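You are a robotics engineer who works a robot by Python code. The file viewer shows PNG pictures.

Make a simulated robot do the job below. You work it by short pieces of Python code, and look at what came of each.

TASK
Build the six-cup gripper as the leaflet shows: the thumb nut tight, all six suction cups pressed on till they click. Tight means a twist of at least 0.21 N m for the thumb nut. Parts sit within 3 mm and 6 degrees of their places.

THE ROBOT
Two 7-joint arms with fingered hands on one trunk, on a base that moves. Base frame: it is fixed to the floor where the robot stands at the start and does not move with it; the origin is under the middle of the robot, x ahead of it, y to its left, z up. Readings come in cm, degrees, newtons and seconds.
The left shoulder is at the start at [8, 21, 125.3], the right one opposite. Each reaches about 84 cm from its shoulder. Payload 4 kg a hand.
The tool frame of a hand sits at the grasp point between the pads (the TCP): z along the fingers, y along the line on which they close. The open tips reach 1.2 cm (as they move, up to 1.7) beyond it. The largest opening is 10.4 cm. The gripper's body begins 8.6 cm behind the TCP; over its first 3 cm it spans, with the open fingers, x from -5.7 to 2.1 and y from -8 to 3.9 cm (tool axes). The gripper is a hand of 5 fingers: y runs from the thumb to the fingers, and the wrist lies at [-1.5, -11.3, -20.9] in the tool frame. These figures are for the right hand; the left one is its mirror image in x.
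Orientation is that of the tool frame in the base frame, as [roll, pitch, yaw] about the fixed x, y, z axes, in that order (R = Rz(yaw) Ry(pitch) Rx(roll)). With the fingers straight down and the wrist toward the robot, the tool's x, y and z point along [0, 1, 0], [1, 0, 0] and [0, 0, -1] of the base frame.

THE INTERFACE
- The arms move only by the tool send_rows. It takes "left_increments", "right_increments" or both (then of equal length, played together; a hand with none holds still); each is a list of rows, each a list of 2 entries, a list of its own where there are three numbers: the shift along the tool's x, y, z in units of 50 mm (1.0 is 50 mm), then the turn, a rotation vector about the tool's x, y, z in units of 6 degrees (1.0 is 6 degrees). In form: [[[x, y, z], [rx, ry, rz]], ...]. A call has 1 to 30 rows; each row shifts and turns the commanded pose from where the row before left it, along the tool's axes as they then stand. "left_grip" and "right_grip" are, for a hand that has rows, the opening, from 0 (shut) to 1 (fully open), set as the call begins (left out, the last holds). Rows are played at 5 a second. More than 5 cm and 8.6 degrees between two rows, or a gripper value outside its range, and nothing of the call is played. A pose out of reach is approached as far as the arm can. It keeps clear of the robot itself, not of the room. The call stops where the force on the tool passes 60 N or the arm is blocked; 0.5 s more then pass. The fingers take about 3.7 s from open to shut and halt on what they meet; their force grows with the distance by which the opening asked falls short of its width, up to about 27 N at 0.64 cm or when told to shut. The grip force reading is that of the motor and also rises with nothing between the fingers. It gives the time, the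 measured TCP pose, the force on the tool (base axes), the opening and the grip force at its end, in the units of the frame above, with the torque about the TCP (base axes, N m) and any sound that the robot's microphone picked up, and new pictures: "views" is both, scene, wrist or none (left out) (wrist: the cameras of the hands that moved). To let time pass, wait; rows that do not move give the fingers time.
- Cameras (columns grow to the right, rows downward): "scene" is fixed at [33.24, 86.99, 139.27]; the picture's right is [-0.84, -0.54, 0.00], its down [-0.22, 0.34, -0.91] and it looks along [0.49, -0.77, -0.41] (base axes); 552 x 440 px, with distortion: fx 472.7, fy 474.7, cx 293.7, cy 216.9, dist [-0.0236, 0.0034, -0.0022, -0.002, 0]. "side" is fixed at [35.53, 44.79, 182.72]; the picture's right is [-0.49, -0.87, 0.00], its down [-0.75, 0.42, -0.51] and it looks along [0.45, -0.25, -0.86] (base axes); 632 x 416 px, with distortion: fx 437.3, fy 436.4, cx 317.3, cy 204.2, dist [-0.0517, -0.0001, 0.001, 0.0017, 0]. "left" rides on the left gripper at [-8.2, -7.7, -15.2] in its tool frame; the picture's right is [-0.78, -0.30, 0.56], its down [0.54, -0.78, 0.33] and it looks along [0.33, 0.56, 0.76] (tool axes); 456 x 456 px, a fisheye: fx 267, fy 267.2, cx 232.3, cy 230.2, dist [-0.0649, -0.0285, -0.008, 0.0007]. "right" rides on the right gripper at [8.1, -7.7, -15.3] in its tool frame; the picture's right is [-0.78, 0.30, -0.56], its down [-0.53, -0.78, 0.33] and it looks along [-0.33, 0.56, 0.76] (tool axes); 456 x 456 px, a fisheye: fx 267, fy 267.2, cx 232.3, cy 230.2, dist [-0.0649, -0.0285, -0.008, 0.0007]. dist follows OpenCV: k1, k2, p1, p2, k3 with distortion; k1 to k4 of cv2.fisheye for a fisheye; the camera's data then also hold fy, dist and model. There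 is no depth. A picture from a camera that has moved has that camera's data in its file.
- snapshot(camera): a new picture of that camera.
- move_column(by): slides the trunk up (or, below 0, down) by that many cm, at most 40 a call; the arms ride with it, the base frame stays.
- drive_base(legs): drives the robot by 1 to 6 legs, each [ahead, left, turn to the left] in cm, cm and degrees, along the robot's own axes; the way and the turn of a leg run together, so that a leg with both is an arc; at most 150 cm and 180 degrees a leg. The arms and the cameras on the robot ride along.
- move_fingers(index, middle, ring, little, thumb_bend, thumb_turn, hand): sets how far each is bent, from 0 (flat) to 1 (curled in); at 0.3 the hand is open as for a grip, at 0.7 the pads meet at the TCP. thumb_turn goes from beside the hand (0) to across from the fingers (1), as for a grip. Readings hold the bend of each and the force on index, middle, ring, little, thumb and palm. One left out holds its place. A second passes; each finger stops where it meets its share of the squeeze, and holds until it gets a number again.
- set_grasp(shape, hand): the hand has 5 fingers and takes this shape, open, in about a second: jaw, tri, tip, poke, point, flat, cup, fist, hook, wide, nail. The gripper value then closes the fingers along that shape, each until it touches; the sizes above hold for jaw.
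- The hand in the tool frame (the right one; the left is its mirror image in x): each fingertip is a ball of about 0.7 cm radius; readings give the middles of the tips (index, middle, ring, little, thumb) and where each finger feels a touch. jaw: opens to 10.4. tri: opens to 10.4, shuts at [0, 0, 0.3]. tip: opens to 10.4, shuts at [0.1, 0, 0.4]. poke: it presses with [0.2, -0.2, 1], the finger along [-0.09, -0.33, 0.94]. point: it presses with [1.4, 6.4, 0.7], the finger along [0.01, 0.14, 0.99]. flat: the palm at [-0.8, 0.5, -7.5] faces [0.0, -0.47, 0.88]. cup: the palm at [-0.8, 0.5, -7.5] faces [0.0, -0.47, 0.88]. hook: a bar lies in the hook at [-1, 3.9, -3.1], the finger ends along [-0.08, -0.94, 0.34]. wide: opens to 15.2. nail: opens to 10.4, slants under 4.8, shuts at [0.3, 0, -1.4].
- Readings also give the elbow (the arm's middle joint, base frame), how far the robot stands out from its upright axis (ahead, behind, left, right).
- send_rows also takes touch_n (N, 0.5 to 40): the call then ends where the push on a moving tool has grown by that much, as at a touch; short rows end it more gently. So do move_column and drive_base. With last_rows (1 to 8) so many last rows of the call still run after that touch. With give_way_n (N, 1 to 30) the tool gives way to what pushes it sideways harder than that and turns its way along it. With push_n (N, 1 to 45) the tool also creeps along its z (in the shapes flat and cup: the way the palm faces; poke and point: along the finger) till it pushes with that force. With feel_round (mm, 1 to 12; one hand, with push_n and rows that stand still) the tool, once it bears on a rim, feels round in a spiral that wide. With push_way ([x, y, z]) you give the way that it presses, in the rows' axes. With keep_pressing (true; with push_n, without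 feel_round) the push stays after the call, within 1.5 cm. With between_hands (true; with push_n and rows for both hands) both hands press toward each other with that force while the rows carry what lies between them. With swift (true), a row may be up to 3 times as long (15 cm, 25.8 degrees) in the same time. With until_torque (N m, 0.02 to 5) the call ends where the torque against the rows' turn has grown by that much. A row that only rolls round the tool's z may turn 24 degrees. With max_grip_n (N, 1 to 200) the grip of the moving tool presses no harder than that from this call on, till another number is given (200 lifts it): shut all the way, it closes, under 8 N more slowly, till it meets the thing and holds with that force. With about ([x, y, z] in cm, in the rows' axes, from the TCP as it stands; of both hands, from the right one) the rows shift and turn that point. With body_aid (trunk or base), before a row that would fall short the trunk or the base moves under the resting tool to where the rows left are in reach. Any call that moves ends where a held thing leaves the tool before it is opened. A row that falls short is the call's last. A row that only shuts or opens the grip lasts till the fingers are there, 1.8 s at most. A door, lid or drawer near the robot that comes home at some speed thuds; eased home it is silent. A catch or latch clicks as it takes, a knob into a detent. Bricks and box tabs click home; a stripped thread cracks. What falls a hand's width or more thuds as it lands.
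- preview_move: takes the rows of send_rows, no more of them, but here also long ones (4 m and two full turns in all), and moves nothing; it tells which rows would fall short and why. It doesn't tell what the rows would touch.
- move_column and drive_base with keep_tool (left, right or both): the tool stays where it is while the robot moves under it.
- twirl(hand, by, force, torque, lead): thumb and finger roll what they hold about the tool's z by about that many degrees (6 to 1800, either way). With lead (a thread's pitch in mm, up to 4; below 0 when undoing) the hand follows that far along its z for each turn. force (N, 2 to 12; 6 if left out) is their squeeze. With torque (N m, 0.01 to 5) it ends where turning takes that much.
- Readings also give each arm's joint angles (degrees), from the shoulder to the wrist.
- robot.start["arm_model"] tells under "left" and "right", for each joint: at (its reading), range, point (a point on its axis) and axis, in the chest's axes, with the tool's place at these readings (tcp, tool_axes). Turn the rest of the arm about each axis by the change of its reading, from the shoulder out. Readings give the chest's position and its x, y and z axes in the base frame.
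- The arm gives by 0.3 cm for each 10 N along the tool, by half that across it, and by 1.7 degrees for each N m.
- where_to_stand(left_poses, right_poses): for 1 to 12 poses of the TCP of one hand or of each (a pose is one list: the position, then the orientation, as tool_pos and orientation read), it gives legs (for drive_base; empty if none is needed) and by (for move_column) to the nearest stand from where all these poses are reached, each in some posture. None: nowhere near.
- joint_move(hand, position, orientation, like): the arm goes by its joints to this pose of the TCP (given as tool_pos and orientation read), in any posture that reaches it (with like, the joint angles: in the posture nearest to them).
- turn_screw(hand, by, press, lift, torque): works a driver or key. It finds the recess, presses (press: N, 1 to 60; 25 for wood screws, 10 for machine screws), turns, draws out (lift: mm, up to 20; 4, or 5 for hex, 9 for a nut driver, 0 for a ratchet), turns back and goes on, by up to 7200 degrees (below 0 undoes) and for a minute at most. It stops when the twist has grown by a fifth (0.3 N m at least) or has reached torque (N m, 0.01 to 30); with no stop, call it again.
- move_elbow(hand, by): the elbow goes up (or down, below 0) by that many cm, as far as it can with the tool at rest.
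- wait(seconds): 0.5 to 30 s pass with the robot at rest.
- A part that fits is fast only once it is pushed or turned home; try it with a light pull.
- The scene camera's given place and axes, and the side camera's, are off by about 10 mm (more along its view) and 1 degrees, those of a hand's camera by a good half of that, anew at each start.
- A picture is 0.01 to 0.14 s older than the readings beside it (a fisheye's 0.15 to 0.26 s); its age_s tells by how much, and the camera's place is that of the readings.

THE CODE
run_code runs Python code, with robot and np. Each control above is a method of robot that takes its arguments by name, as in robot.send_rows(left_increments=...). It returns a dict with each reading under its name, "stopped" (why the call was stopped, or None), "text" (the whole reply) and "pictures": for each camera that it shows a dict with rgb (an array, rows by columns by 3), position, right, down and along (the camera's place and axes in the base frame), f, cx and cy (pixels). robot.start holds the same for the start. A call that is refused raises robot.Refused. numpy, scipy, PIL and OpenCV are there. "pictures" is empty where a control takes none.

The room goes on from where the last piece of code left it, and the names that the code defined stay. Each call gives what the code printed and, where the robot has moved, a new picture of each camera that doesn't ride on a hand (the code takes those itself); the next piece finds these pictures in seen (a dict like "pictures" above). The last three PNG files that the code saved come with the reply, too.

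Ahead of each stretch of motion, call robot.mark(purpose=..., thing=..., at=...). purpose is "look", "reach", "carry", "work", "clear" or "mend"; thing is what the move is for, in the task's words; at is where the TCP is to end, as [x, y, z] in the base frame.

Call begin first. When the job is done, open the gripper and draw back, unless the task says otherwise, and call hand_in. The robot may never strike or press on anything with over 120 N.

Request:
begin()

```text
The code runs in /workdir/runs/start0.
time: 0.0
left_tool_pos: [37.53, 36.24, 116.72]
left_orientation: [179.9, 0.1, 90.0]
left_contact_force: [0.6, 0.1, 0.1]
left_wrist_torque: [0.03, 0.02, -0.02]
left_width: 10.36
left_grasp_force: 0.2
left_shape: jaw
left_bend: [0.3, 0.3, 0.3, 0.3, 0.3, 0.97]
left_finger forces: [0.0, 0.0, 0.1, 0.0, 0.1, 0.0]
left_fingertips: [[-0.61, 5.74, 0.3], [1.09, 5.84, 0.39], [2.78, 6.0, -0.01], [4.26, 5.67, -2.0], [0.01, -5.94, 0.2]]
left_joint angles: [-105.1, -66.5, 146.8, 118.3, 71.1, -115.3, 16.9]
left_elbow: [14.0, 47.15, 111.89]
right_tool_pos: [57.5, -6.7, 112.58]
right_orientation: [-179.9, 0.1, 90.1]
right_contact_force: [-0.2, 0.3, 0.5]
right_wrist_torque: [-0.01, 0.02, -0.03]
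right_width: 10.36
right_grasp_force: 0.1
right_shape: jaw
right_bend: [0.3, 0.3, 0.3, 0.3, 0.3, 0.97]
right_finger forces: [0.1, 0.0, 0.0, 0.0, 0.1, 0.0]
right_fingertips: [[0.57, 5.75, 0.37], [-1.03, 5.99, 0.45], [-2.8, 5.88, -0.05], [-4.28, 5.75, -1.84], [0.02, -5.84, 0.23]]
right_joint angles: [-24.3, 58.7, 8.3, 86.9, -18.6, -108.0, 5.9]
right_elbow: [30.33, -10.73, 107.98]
trunk travel left (down, up): [-62.8, 21.2]
robot x, y, heading: [0.29, -0.02, -0.1]
stands out: [65.1, 27.0, 54.3, 29.4]
chest position: [0.3, 0.21, 125.35]
chest axes: [[1.0, 0.0, -0.0024], [0.0, 1.0, -0.0014], [0.0024, 0.0014, 1.0]]
at 0 s; pictures: scene, side
```

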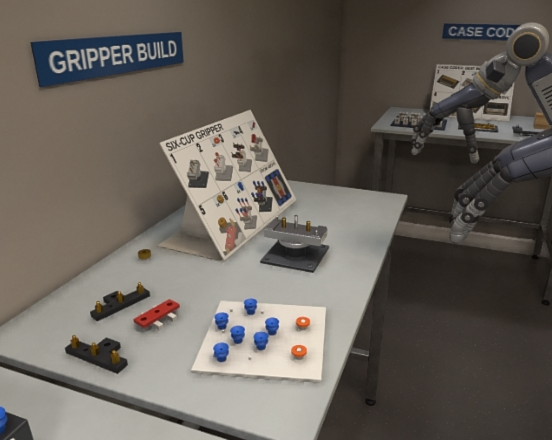

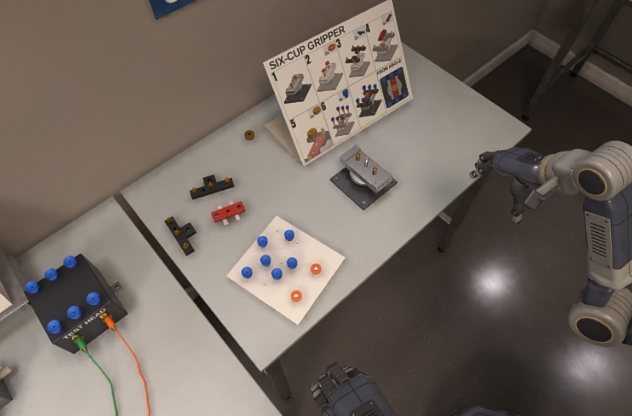

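```python
from PIL import Image
import cv2, os
print(robot.start.keys())
print(robot.start['pictures'].keys())
for k,v in robot.start['pictures'].items():
    print(k,{a:(b if a!='rgb' else b.shape) for a,b in v.items()})
print(robot.start['arm_model'])
def save(img,name,scale=1,box=None):
    im=Image.fromarray(img) if isinstance(img,np.ndarray) else img
    if box: im=im.crop(box)
    if scale!=1: im=im.resize((int(im.width*scale),int(im.height*scale)),Image.LANCZOS)
    im.save(name)
P0=robot.start['pictures']
save(P0['scene']['rgb'],'a.png',6,(150,100,330,280))
save(P0['side']['rgb'],'b.png',6,(255,0,425,170))
r=robot.snapshot(camera='right'); l=robot.snapshot(camera='left')
print(r.keys())
save(np.hstack([l['pictures']['left']['rgb'],r['pictures']['right']['rgb']]),'c.png',1.5)
```

```text
dict_keys(['stopped', 'text', 'time', 'left_tool_pos', 'left_orientation', 'left_contact_force', 'left_wrist_torque', 'left_width', 'left_grasp_force', 'left_shape', 'left_bend', 'left_finger forces', 'left_fingertips', 'left_joint angles', 'left_elbow', 'right_tool_pos', 'right_orientation', 'right_contact_force', 'right_wrist_torque', 'right_width', 'right_grasp_force', 'right_shape', 'right_bend', 'right_finger forces', 'right_fingertips', 'right_joint angles', 'right_elbow', 'trunk travel left (down, up)', 'robot x, y, heading', 'stands out', 'chest position', 'chest axes', 'pictures', 'arm_model'])
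dict_keys(['scene', 'right', 'left', 'side'])
scene {'position': array([ 33.24,  86.99, 139.27]), 'right': array([-0.8405, -0.5418,  0.    ]), 'down': array([-0.2205,  0.3422, -0.9134]), 'along': array([ 0.4948, -0.7677, -0.4071]), 'f': 472.7, 'cx': 293.7, 'cy': 216.9, 'fy': 474.7, 'dist': array([-0.0236,  0.0034, -0.0022, -0.002 ,  0.    ]), 'model': 'radial', 'age_s': 0.122, 'rgb': (440, 552, 3)}
right {'position': array([ 49.8 ,   1.37, 127.87]), 'right': array([ 0.2967, -0.7753,  0.5577]), 'down': array([-0.7768, -0.5356, -0.3312]), 'along': array([ 0.5555, -0.3349, -0.7611]), 'f': 267.0, 'cx': 232.3, 'cy': 230.2, 'fy': 267.2, 'dist': array([-0.0649, -0.0285, -0.008 ,  0.0007]), 'model': 'fisheye', 'age_s': 0.158, 'rgb': (456, 456, 3)}
left {'position': array([ 29.88,  28.07, 131.89]), 'right': array([-0.2965, -0.7762, -0.5564]), 'down': array([-0.7753,  0.5358, -0.3343]), 'along': array([ 0.5577,  0.3323, -0.7607]), 'f': 267.0, 'cx': 232.3, 'cy': 230.2, 'fy': 267.2, 'dist': array([-0.0649, -0.0285, -0.008 ,  0.0007]), 'model': 'fisheye', 'age_s': 0.22, 'rgb': (456, 456, 3)}
side {'position': array([ 35.53,  44.79, 182.72]), 'right': array([-0.4854, -0.8743,  0.    ]), 'down': array([-0.7503,  0.4165, -0.5134]), 'along': array([ 0.4489, -0.2492, -0.8581]), 'f': 437.3, 'cx': 317.3, 'cy': 204.2, 'fy': 436.4, 'dist': array([-0.0517, -0.0001,  0.001 ,  0.0017,  0.    ]), 'model': 'radial', 'age_s': 0.119, 'rgb': (416, 632, 3)}
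{'left': {'at': [-105.11, -66.49, 146.79, 118.32, 71.07, -115.35, 16.88], 'range': [[-107.0, 107.0], [-66.0, 124.0], [-147.0, 147.0], [2.0, 147.0], [-164.0, 164.0], [-115.0, 115.0], [-172.0, 172.0]], 'point': [[7.68, 20.82, 7.06], [7.7, 20.83, 0.06], [9.86, 28.8, -3.52], [13.67, 47.05, -13.4], [16.76, 42.79, -5.12], [25.46, 37.43, 12.53], [29.72, 37.42, 6.97]], 'axis': [[-0.0024, -0.0014, 1.0], [-0.9654, 0.2607, -0.002], [-0.24, -0.8858, 0.3972], [0.752, -0.4284, -0.501], [-0.4267, 0.2631, -0.8653], [-0.2315, -0.9567, -0.1767], [-0.6075, 0.0002, 0.7944]], 'slides': [False, False, False, False, False, False, False], 'tcp': [36.96, 35.92, -8.31], 'tool_axes': [[0.0008, 1.0, 0.0004], [1.0, -0.0008, 0.0071], [0.0071, 0.0004, -1.0]]}, 'right': {'at': [-24.27, 58.67, 8.29, 86.95, -18.56, -107.96, 5.94], 'range': [[-107.0, 107.0], [-66.0, 124.0], [-147.0, 147.0], [2.0, 147.0], [-164.0, 164.0], [-115.0, 115.0], [-172.0, 172.0]], 'point': [[7.68, -21.18, 7.0], [7.7, -21.17, 0.0], [14.72, -18.0, -4.66], [30.04, -10.77, -17.22], [33.98, -10.53, -8.25], [45.55, -8.54, 8.44], [49.79, -8.54, 2.87]], 'axis': [[0.0024, 0.0014, -1.0], [0.4111, -0.9116, -0.0002], [0.7799, 0.3518, -0.5176], [0.3387, -0.9327, -0.1236], [0.567, 0.0975, 0.8179], [0.0821, -0.9947, 0.0617], [0.6048, 0.0005, -0.7964]], 'slides': [False, False, False, False, False, False, False], 'tcp': [56.98, -7.02, -12.44], 'tool_axes': [[0.0002, 1.0, 0.0009], [1.0, -0.0003, 0.0038], [0.0038, 0.0009, -1.0]]}}
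dict_keys(['stopped', 'text', 'taken', 'pictures'])
at 0 s; pictures: a.png, b.png, c.png
```

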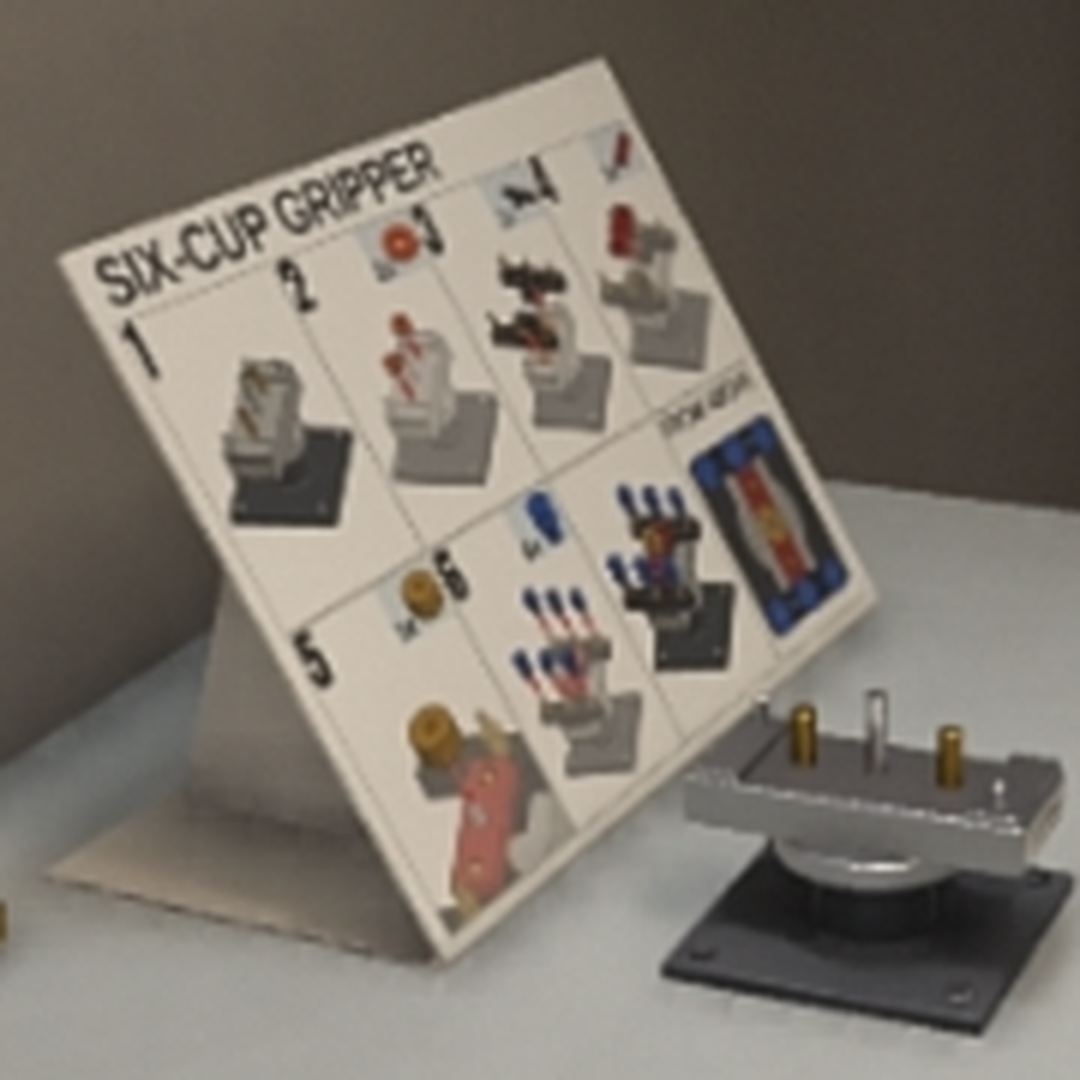

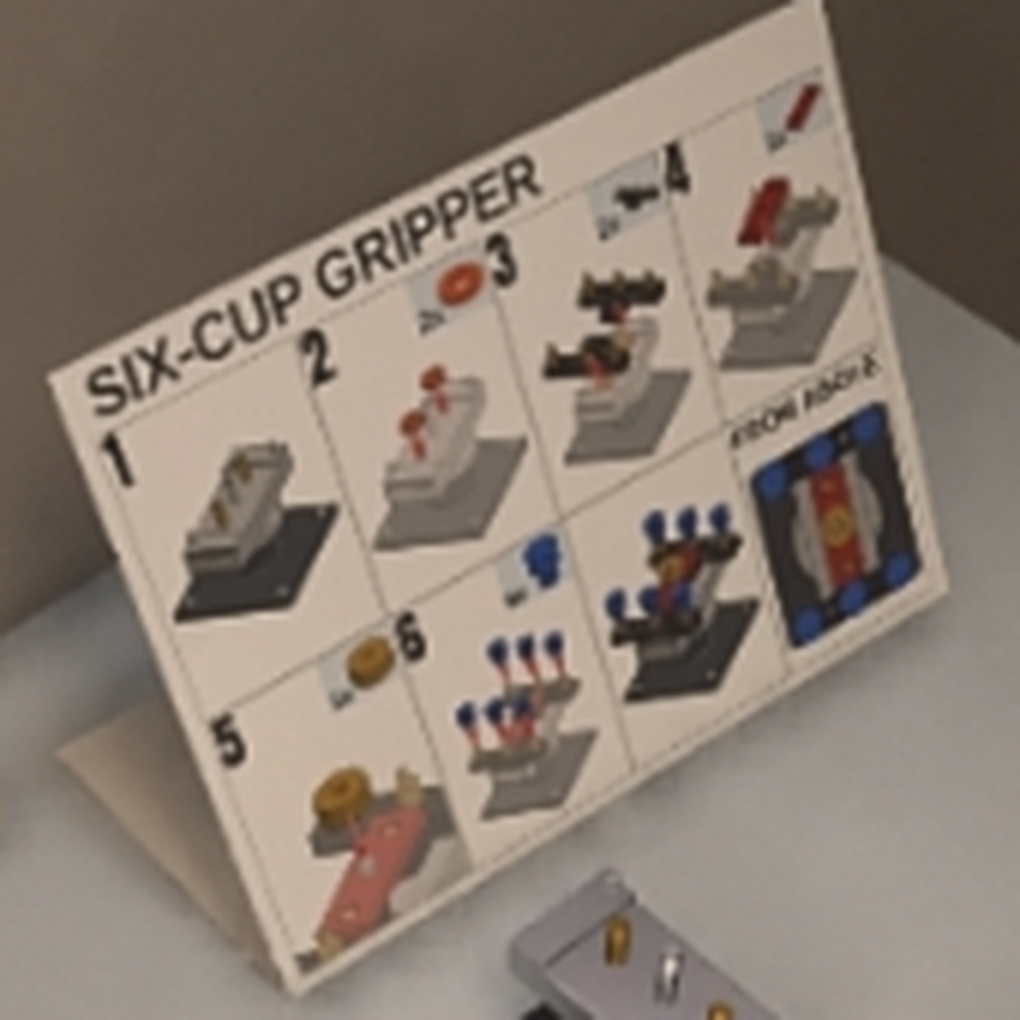

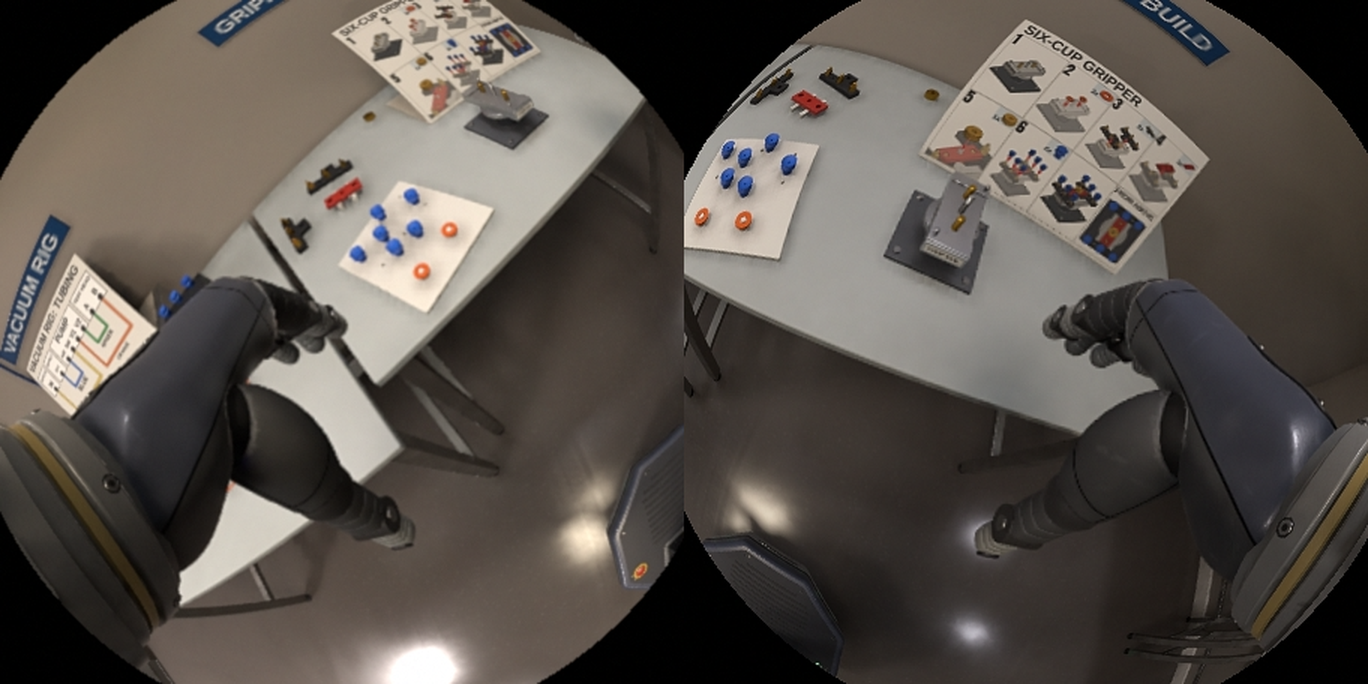

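```python
def snap(cam,n=6):
    ps=[robot.snapshot(camera=cam)['pictures'][cam] for i in range(n)]
    p=dict(ps[-1]); p['rgb']=np.clip(np.mean([q['rgb'].astype(float) for q in ps],0)+0.5,0,255).astype(np.uint8)
    return p
S0={c:snap(c,10) for c in ['scene','side','left','right']}
save(S0['scene']['rgb'],'a.png',7,(50,240,200,390))
save(S0['side']['rgb'],'b.png',8,(150,120,280,265))
save(S0['right']['rgb'],'c.png',5,(125,0,360,210))
```

```text
at 0 s; pictures: a.png, b.png, c.png
```

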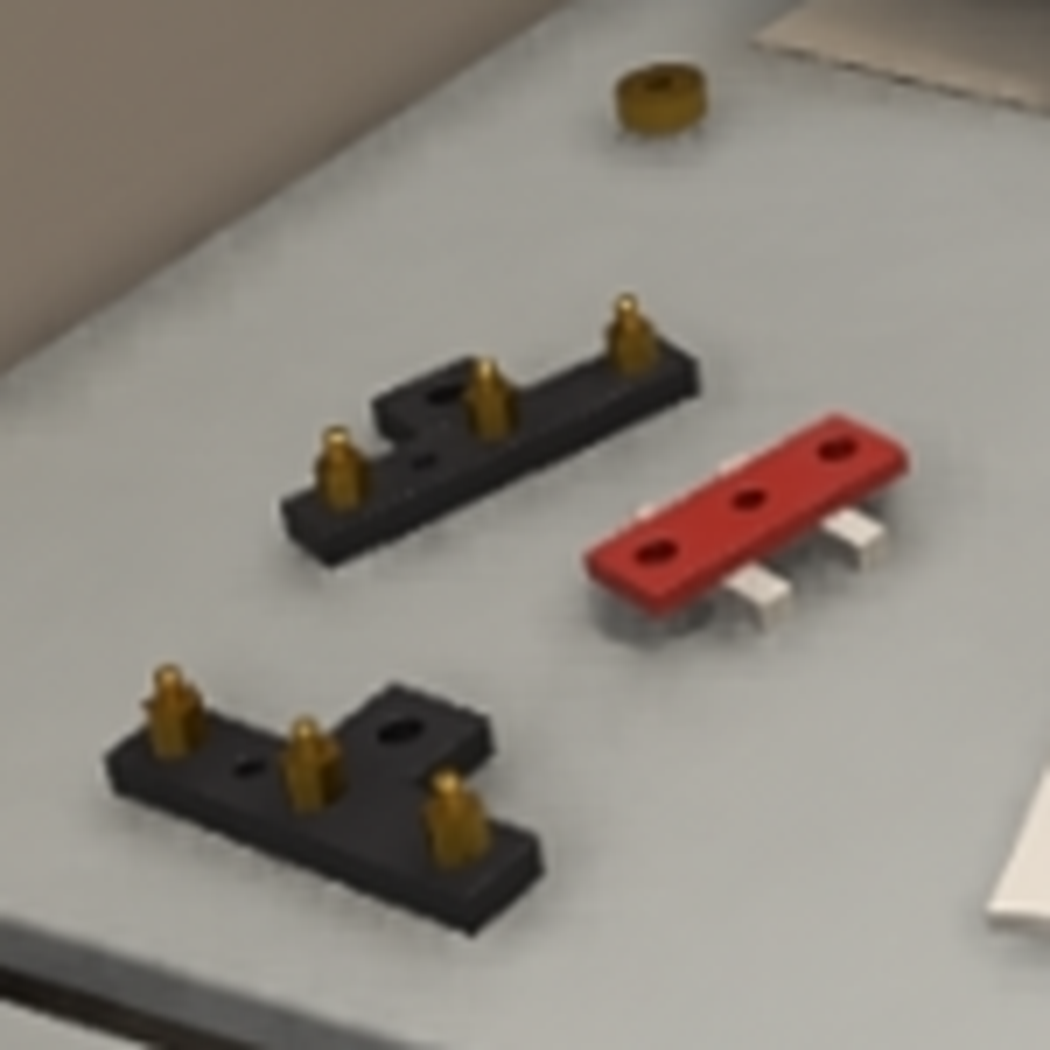

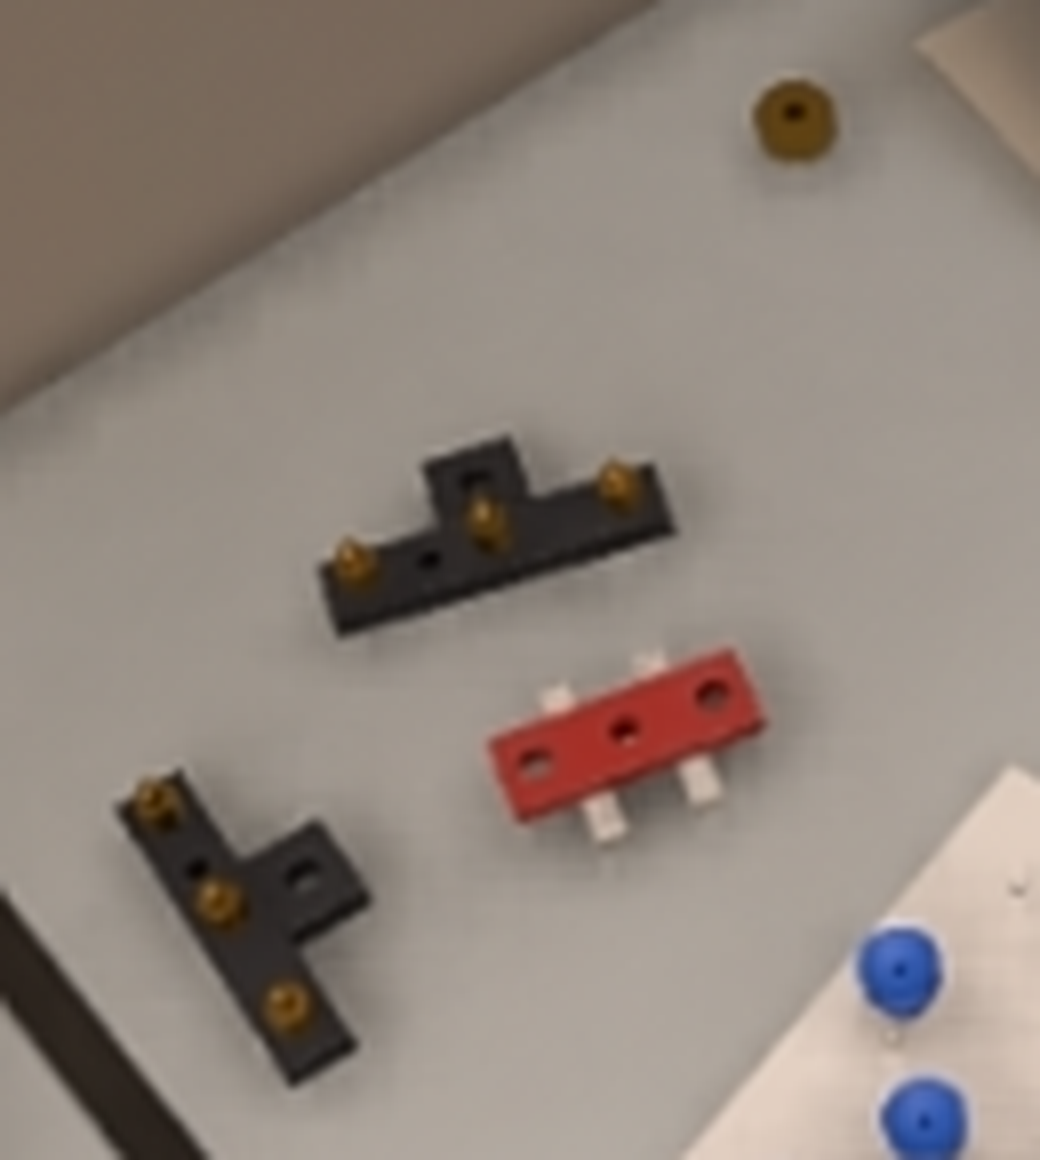

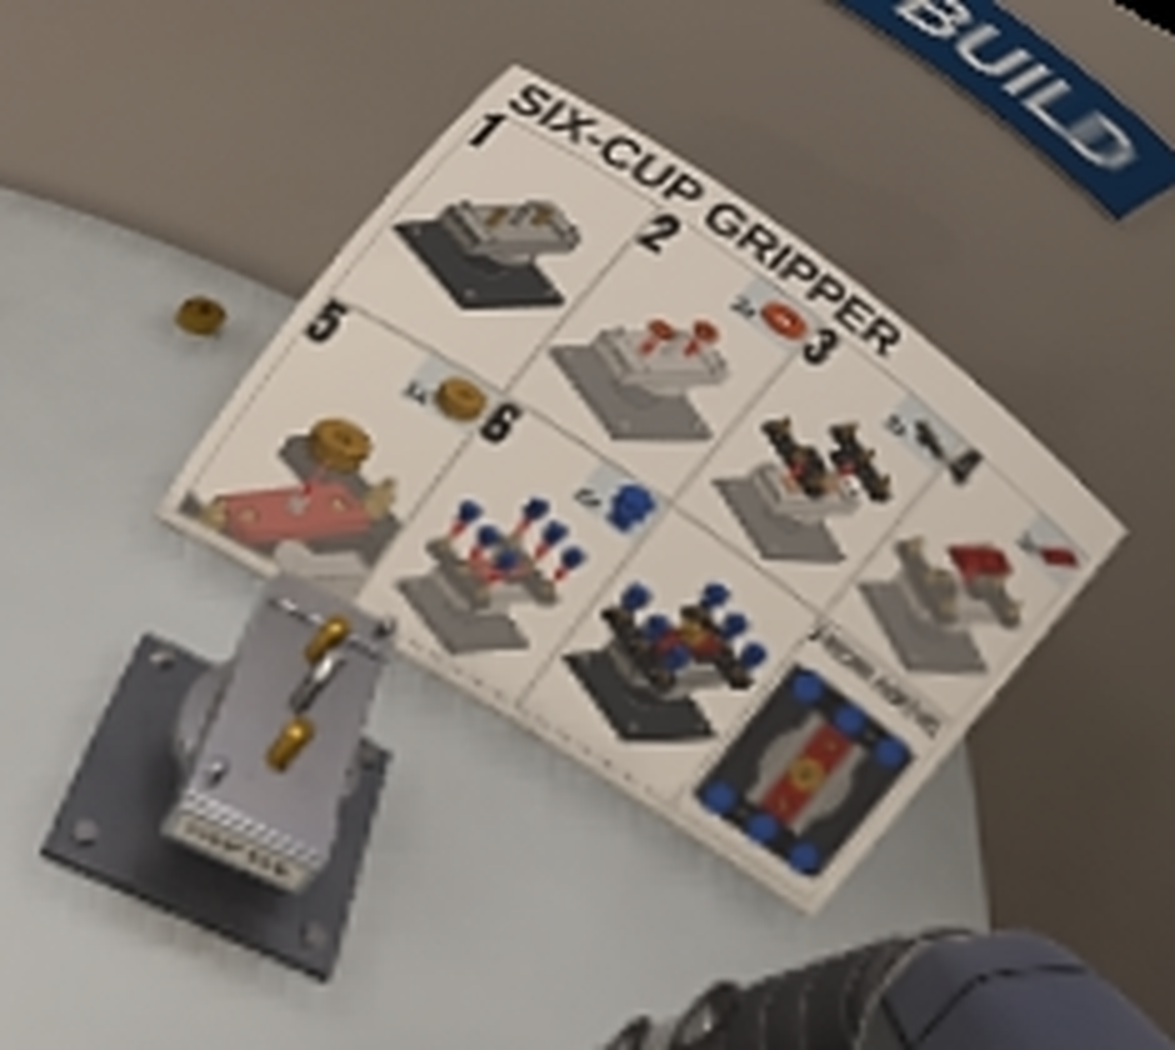

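```python
save(S0['scene']['rgb'],'a.png',8,(185,285,335,390))
save(S0['side']['rgb'],'b.png',6,(220,135,405,330))
save(S0['scene']['rgb'],'c.png',13,(255,205,335,280))
```

```text
at 0 s; pictures: a.png, b.png, c.png
```

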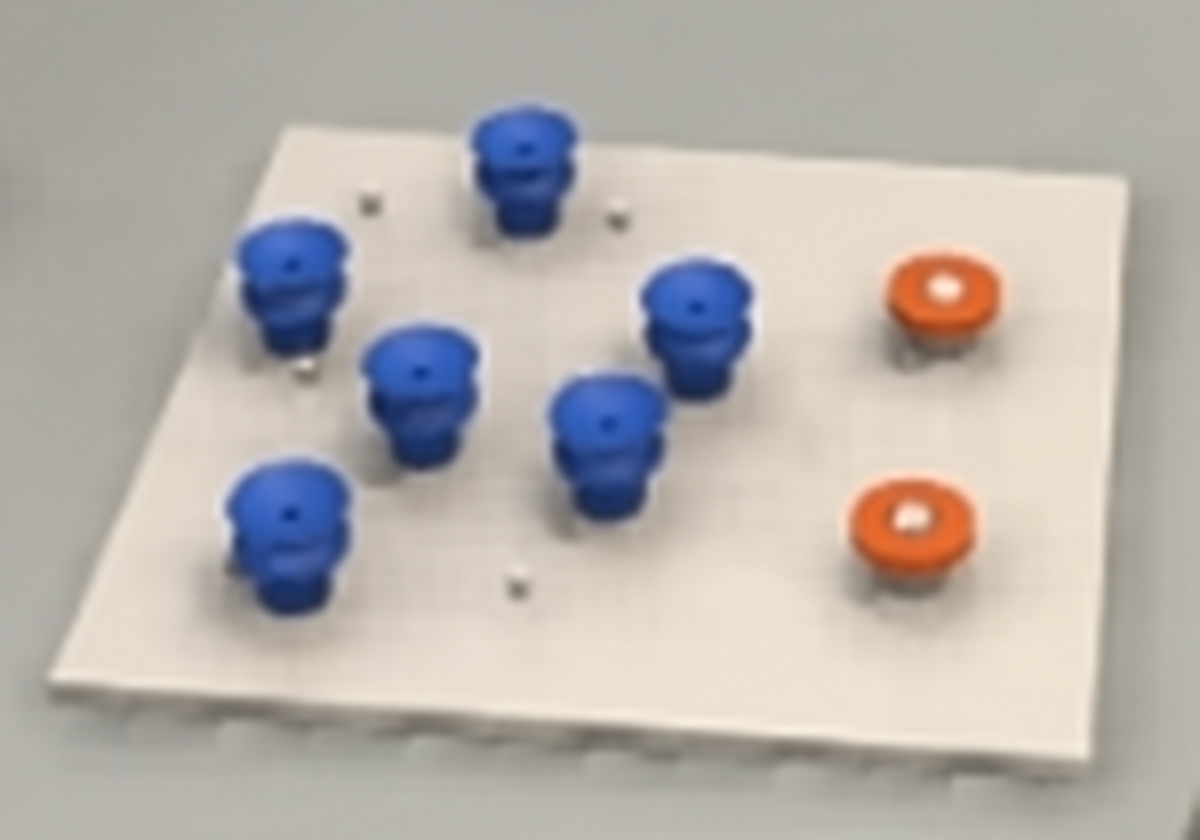

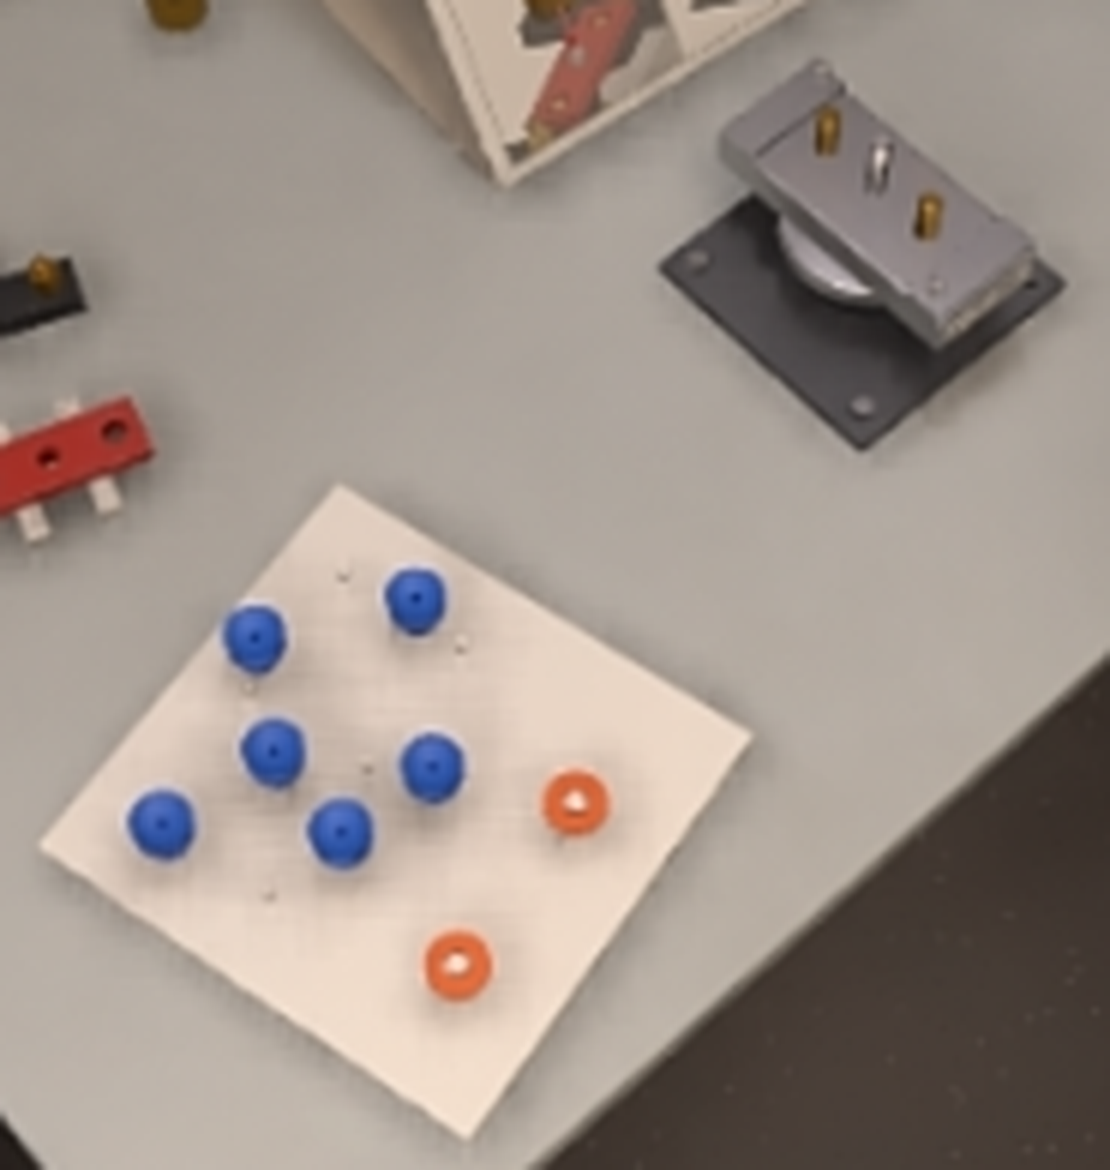

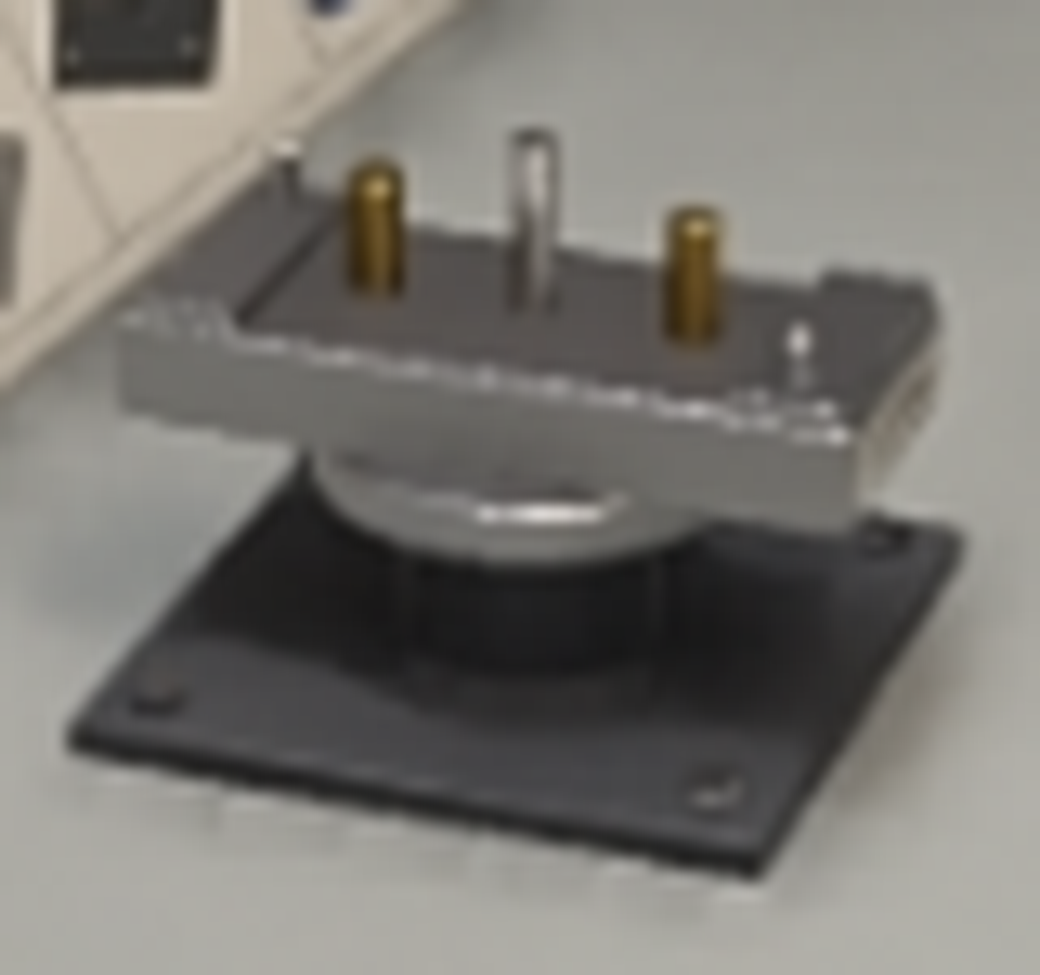

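```python
from scipy.spatial.transform import Rotation as Rot
from scipy.optimize import least_squares
np.set_printoptions(precision=2,suppress=True,linewidth=160)
def camR(p):
    M=np.array([p['right'],p['down'],p['along']]).T
    u,s,vt=np.linalg.svd(M); return u@vt
def proj_c(p,Xc):
    Xc=np.atleast_2d(Xc); d=p['dist']
    if p['model']=='fisheye':
        r=np.hypot(Xc[:,0],Xc[:,1]); th=np.arctan2(r,Xc[:,2])
        td=th*(1+d[0]*th**2+d[1]*th**4+d[2]*th**6+d[3]*th**8)
        s=td/np.maximum(r,1e-9); x=Xc[:,0]*s; y=Xc[:,1]*s
    else:
        a=Xc[:,0]/Xc[:,2]; b=Xc[:,1]/Xc[:,2]; r2=a*a+b*b
        k=1+d[0]*r2+d[1]*r2**2+d[4]*r2**3
        x=a*k+2*d[2]*a*b+d[3]*(r2+2*a*a); y=b*k+d[2]*(r2+2*b*b)+2*d[3]*a*b
    return np.stack([p['f']*x+p['cx'],p['fy']*y+p['cy']],1)
def ray_c(p,uv):
    uv=np.atleast_2d(np.array(uv,float)); K=np.array([[p['f'],0,p['cx']],[0,p['fy'],p['cy']],[0,0,1]])
    if p['model']=='fisheye':
        n=cv2.fisheye.undistortPoints(uv.reshape(-1,1,2),K,np.array(p['dist'])).reshape(-1,2)
    else:
        n=cv2.undistortPoints(uv.reshape(-1,1,2),K,np.array(p['dist'])).reshape(-1,2)
    v=np.c_[n,np.ones(len(n))]; return v/np.linalg.norm(v,axis=1)[:,None]
def px(X,Y,scale,box): return (box[0]+X/scale-0.5, box[1]+Y/scale-0.5)
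save(S0['left']['rgb'],'a.png',6,(180,40,375,215))
save(S0['right']['rgb'],'b.png',8,(0,30,130,180))
save(S0['right']['rgb'],'c.png',8,(125,50,215,200))
```

```text
at 0 s; pictures: a.png, b.png, c.png
```

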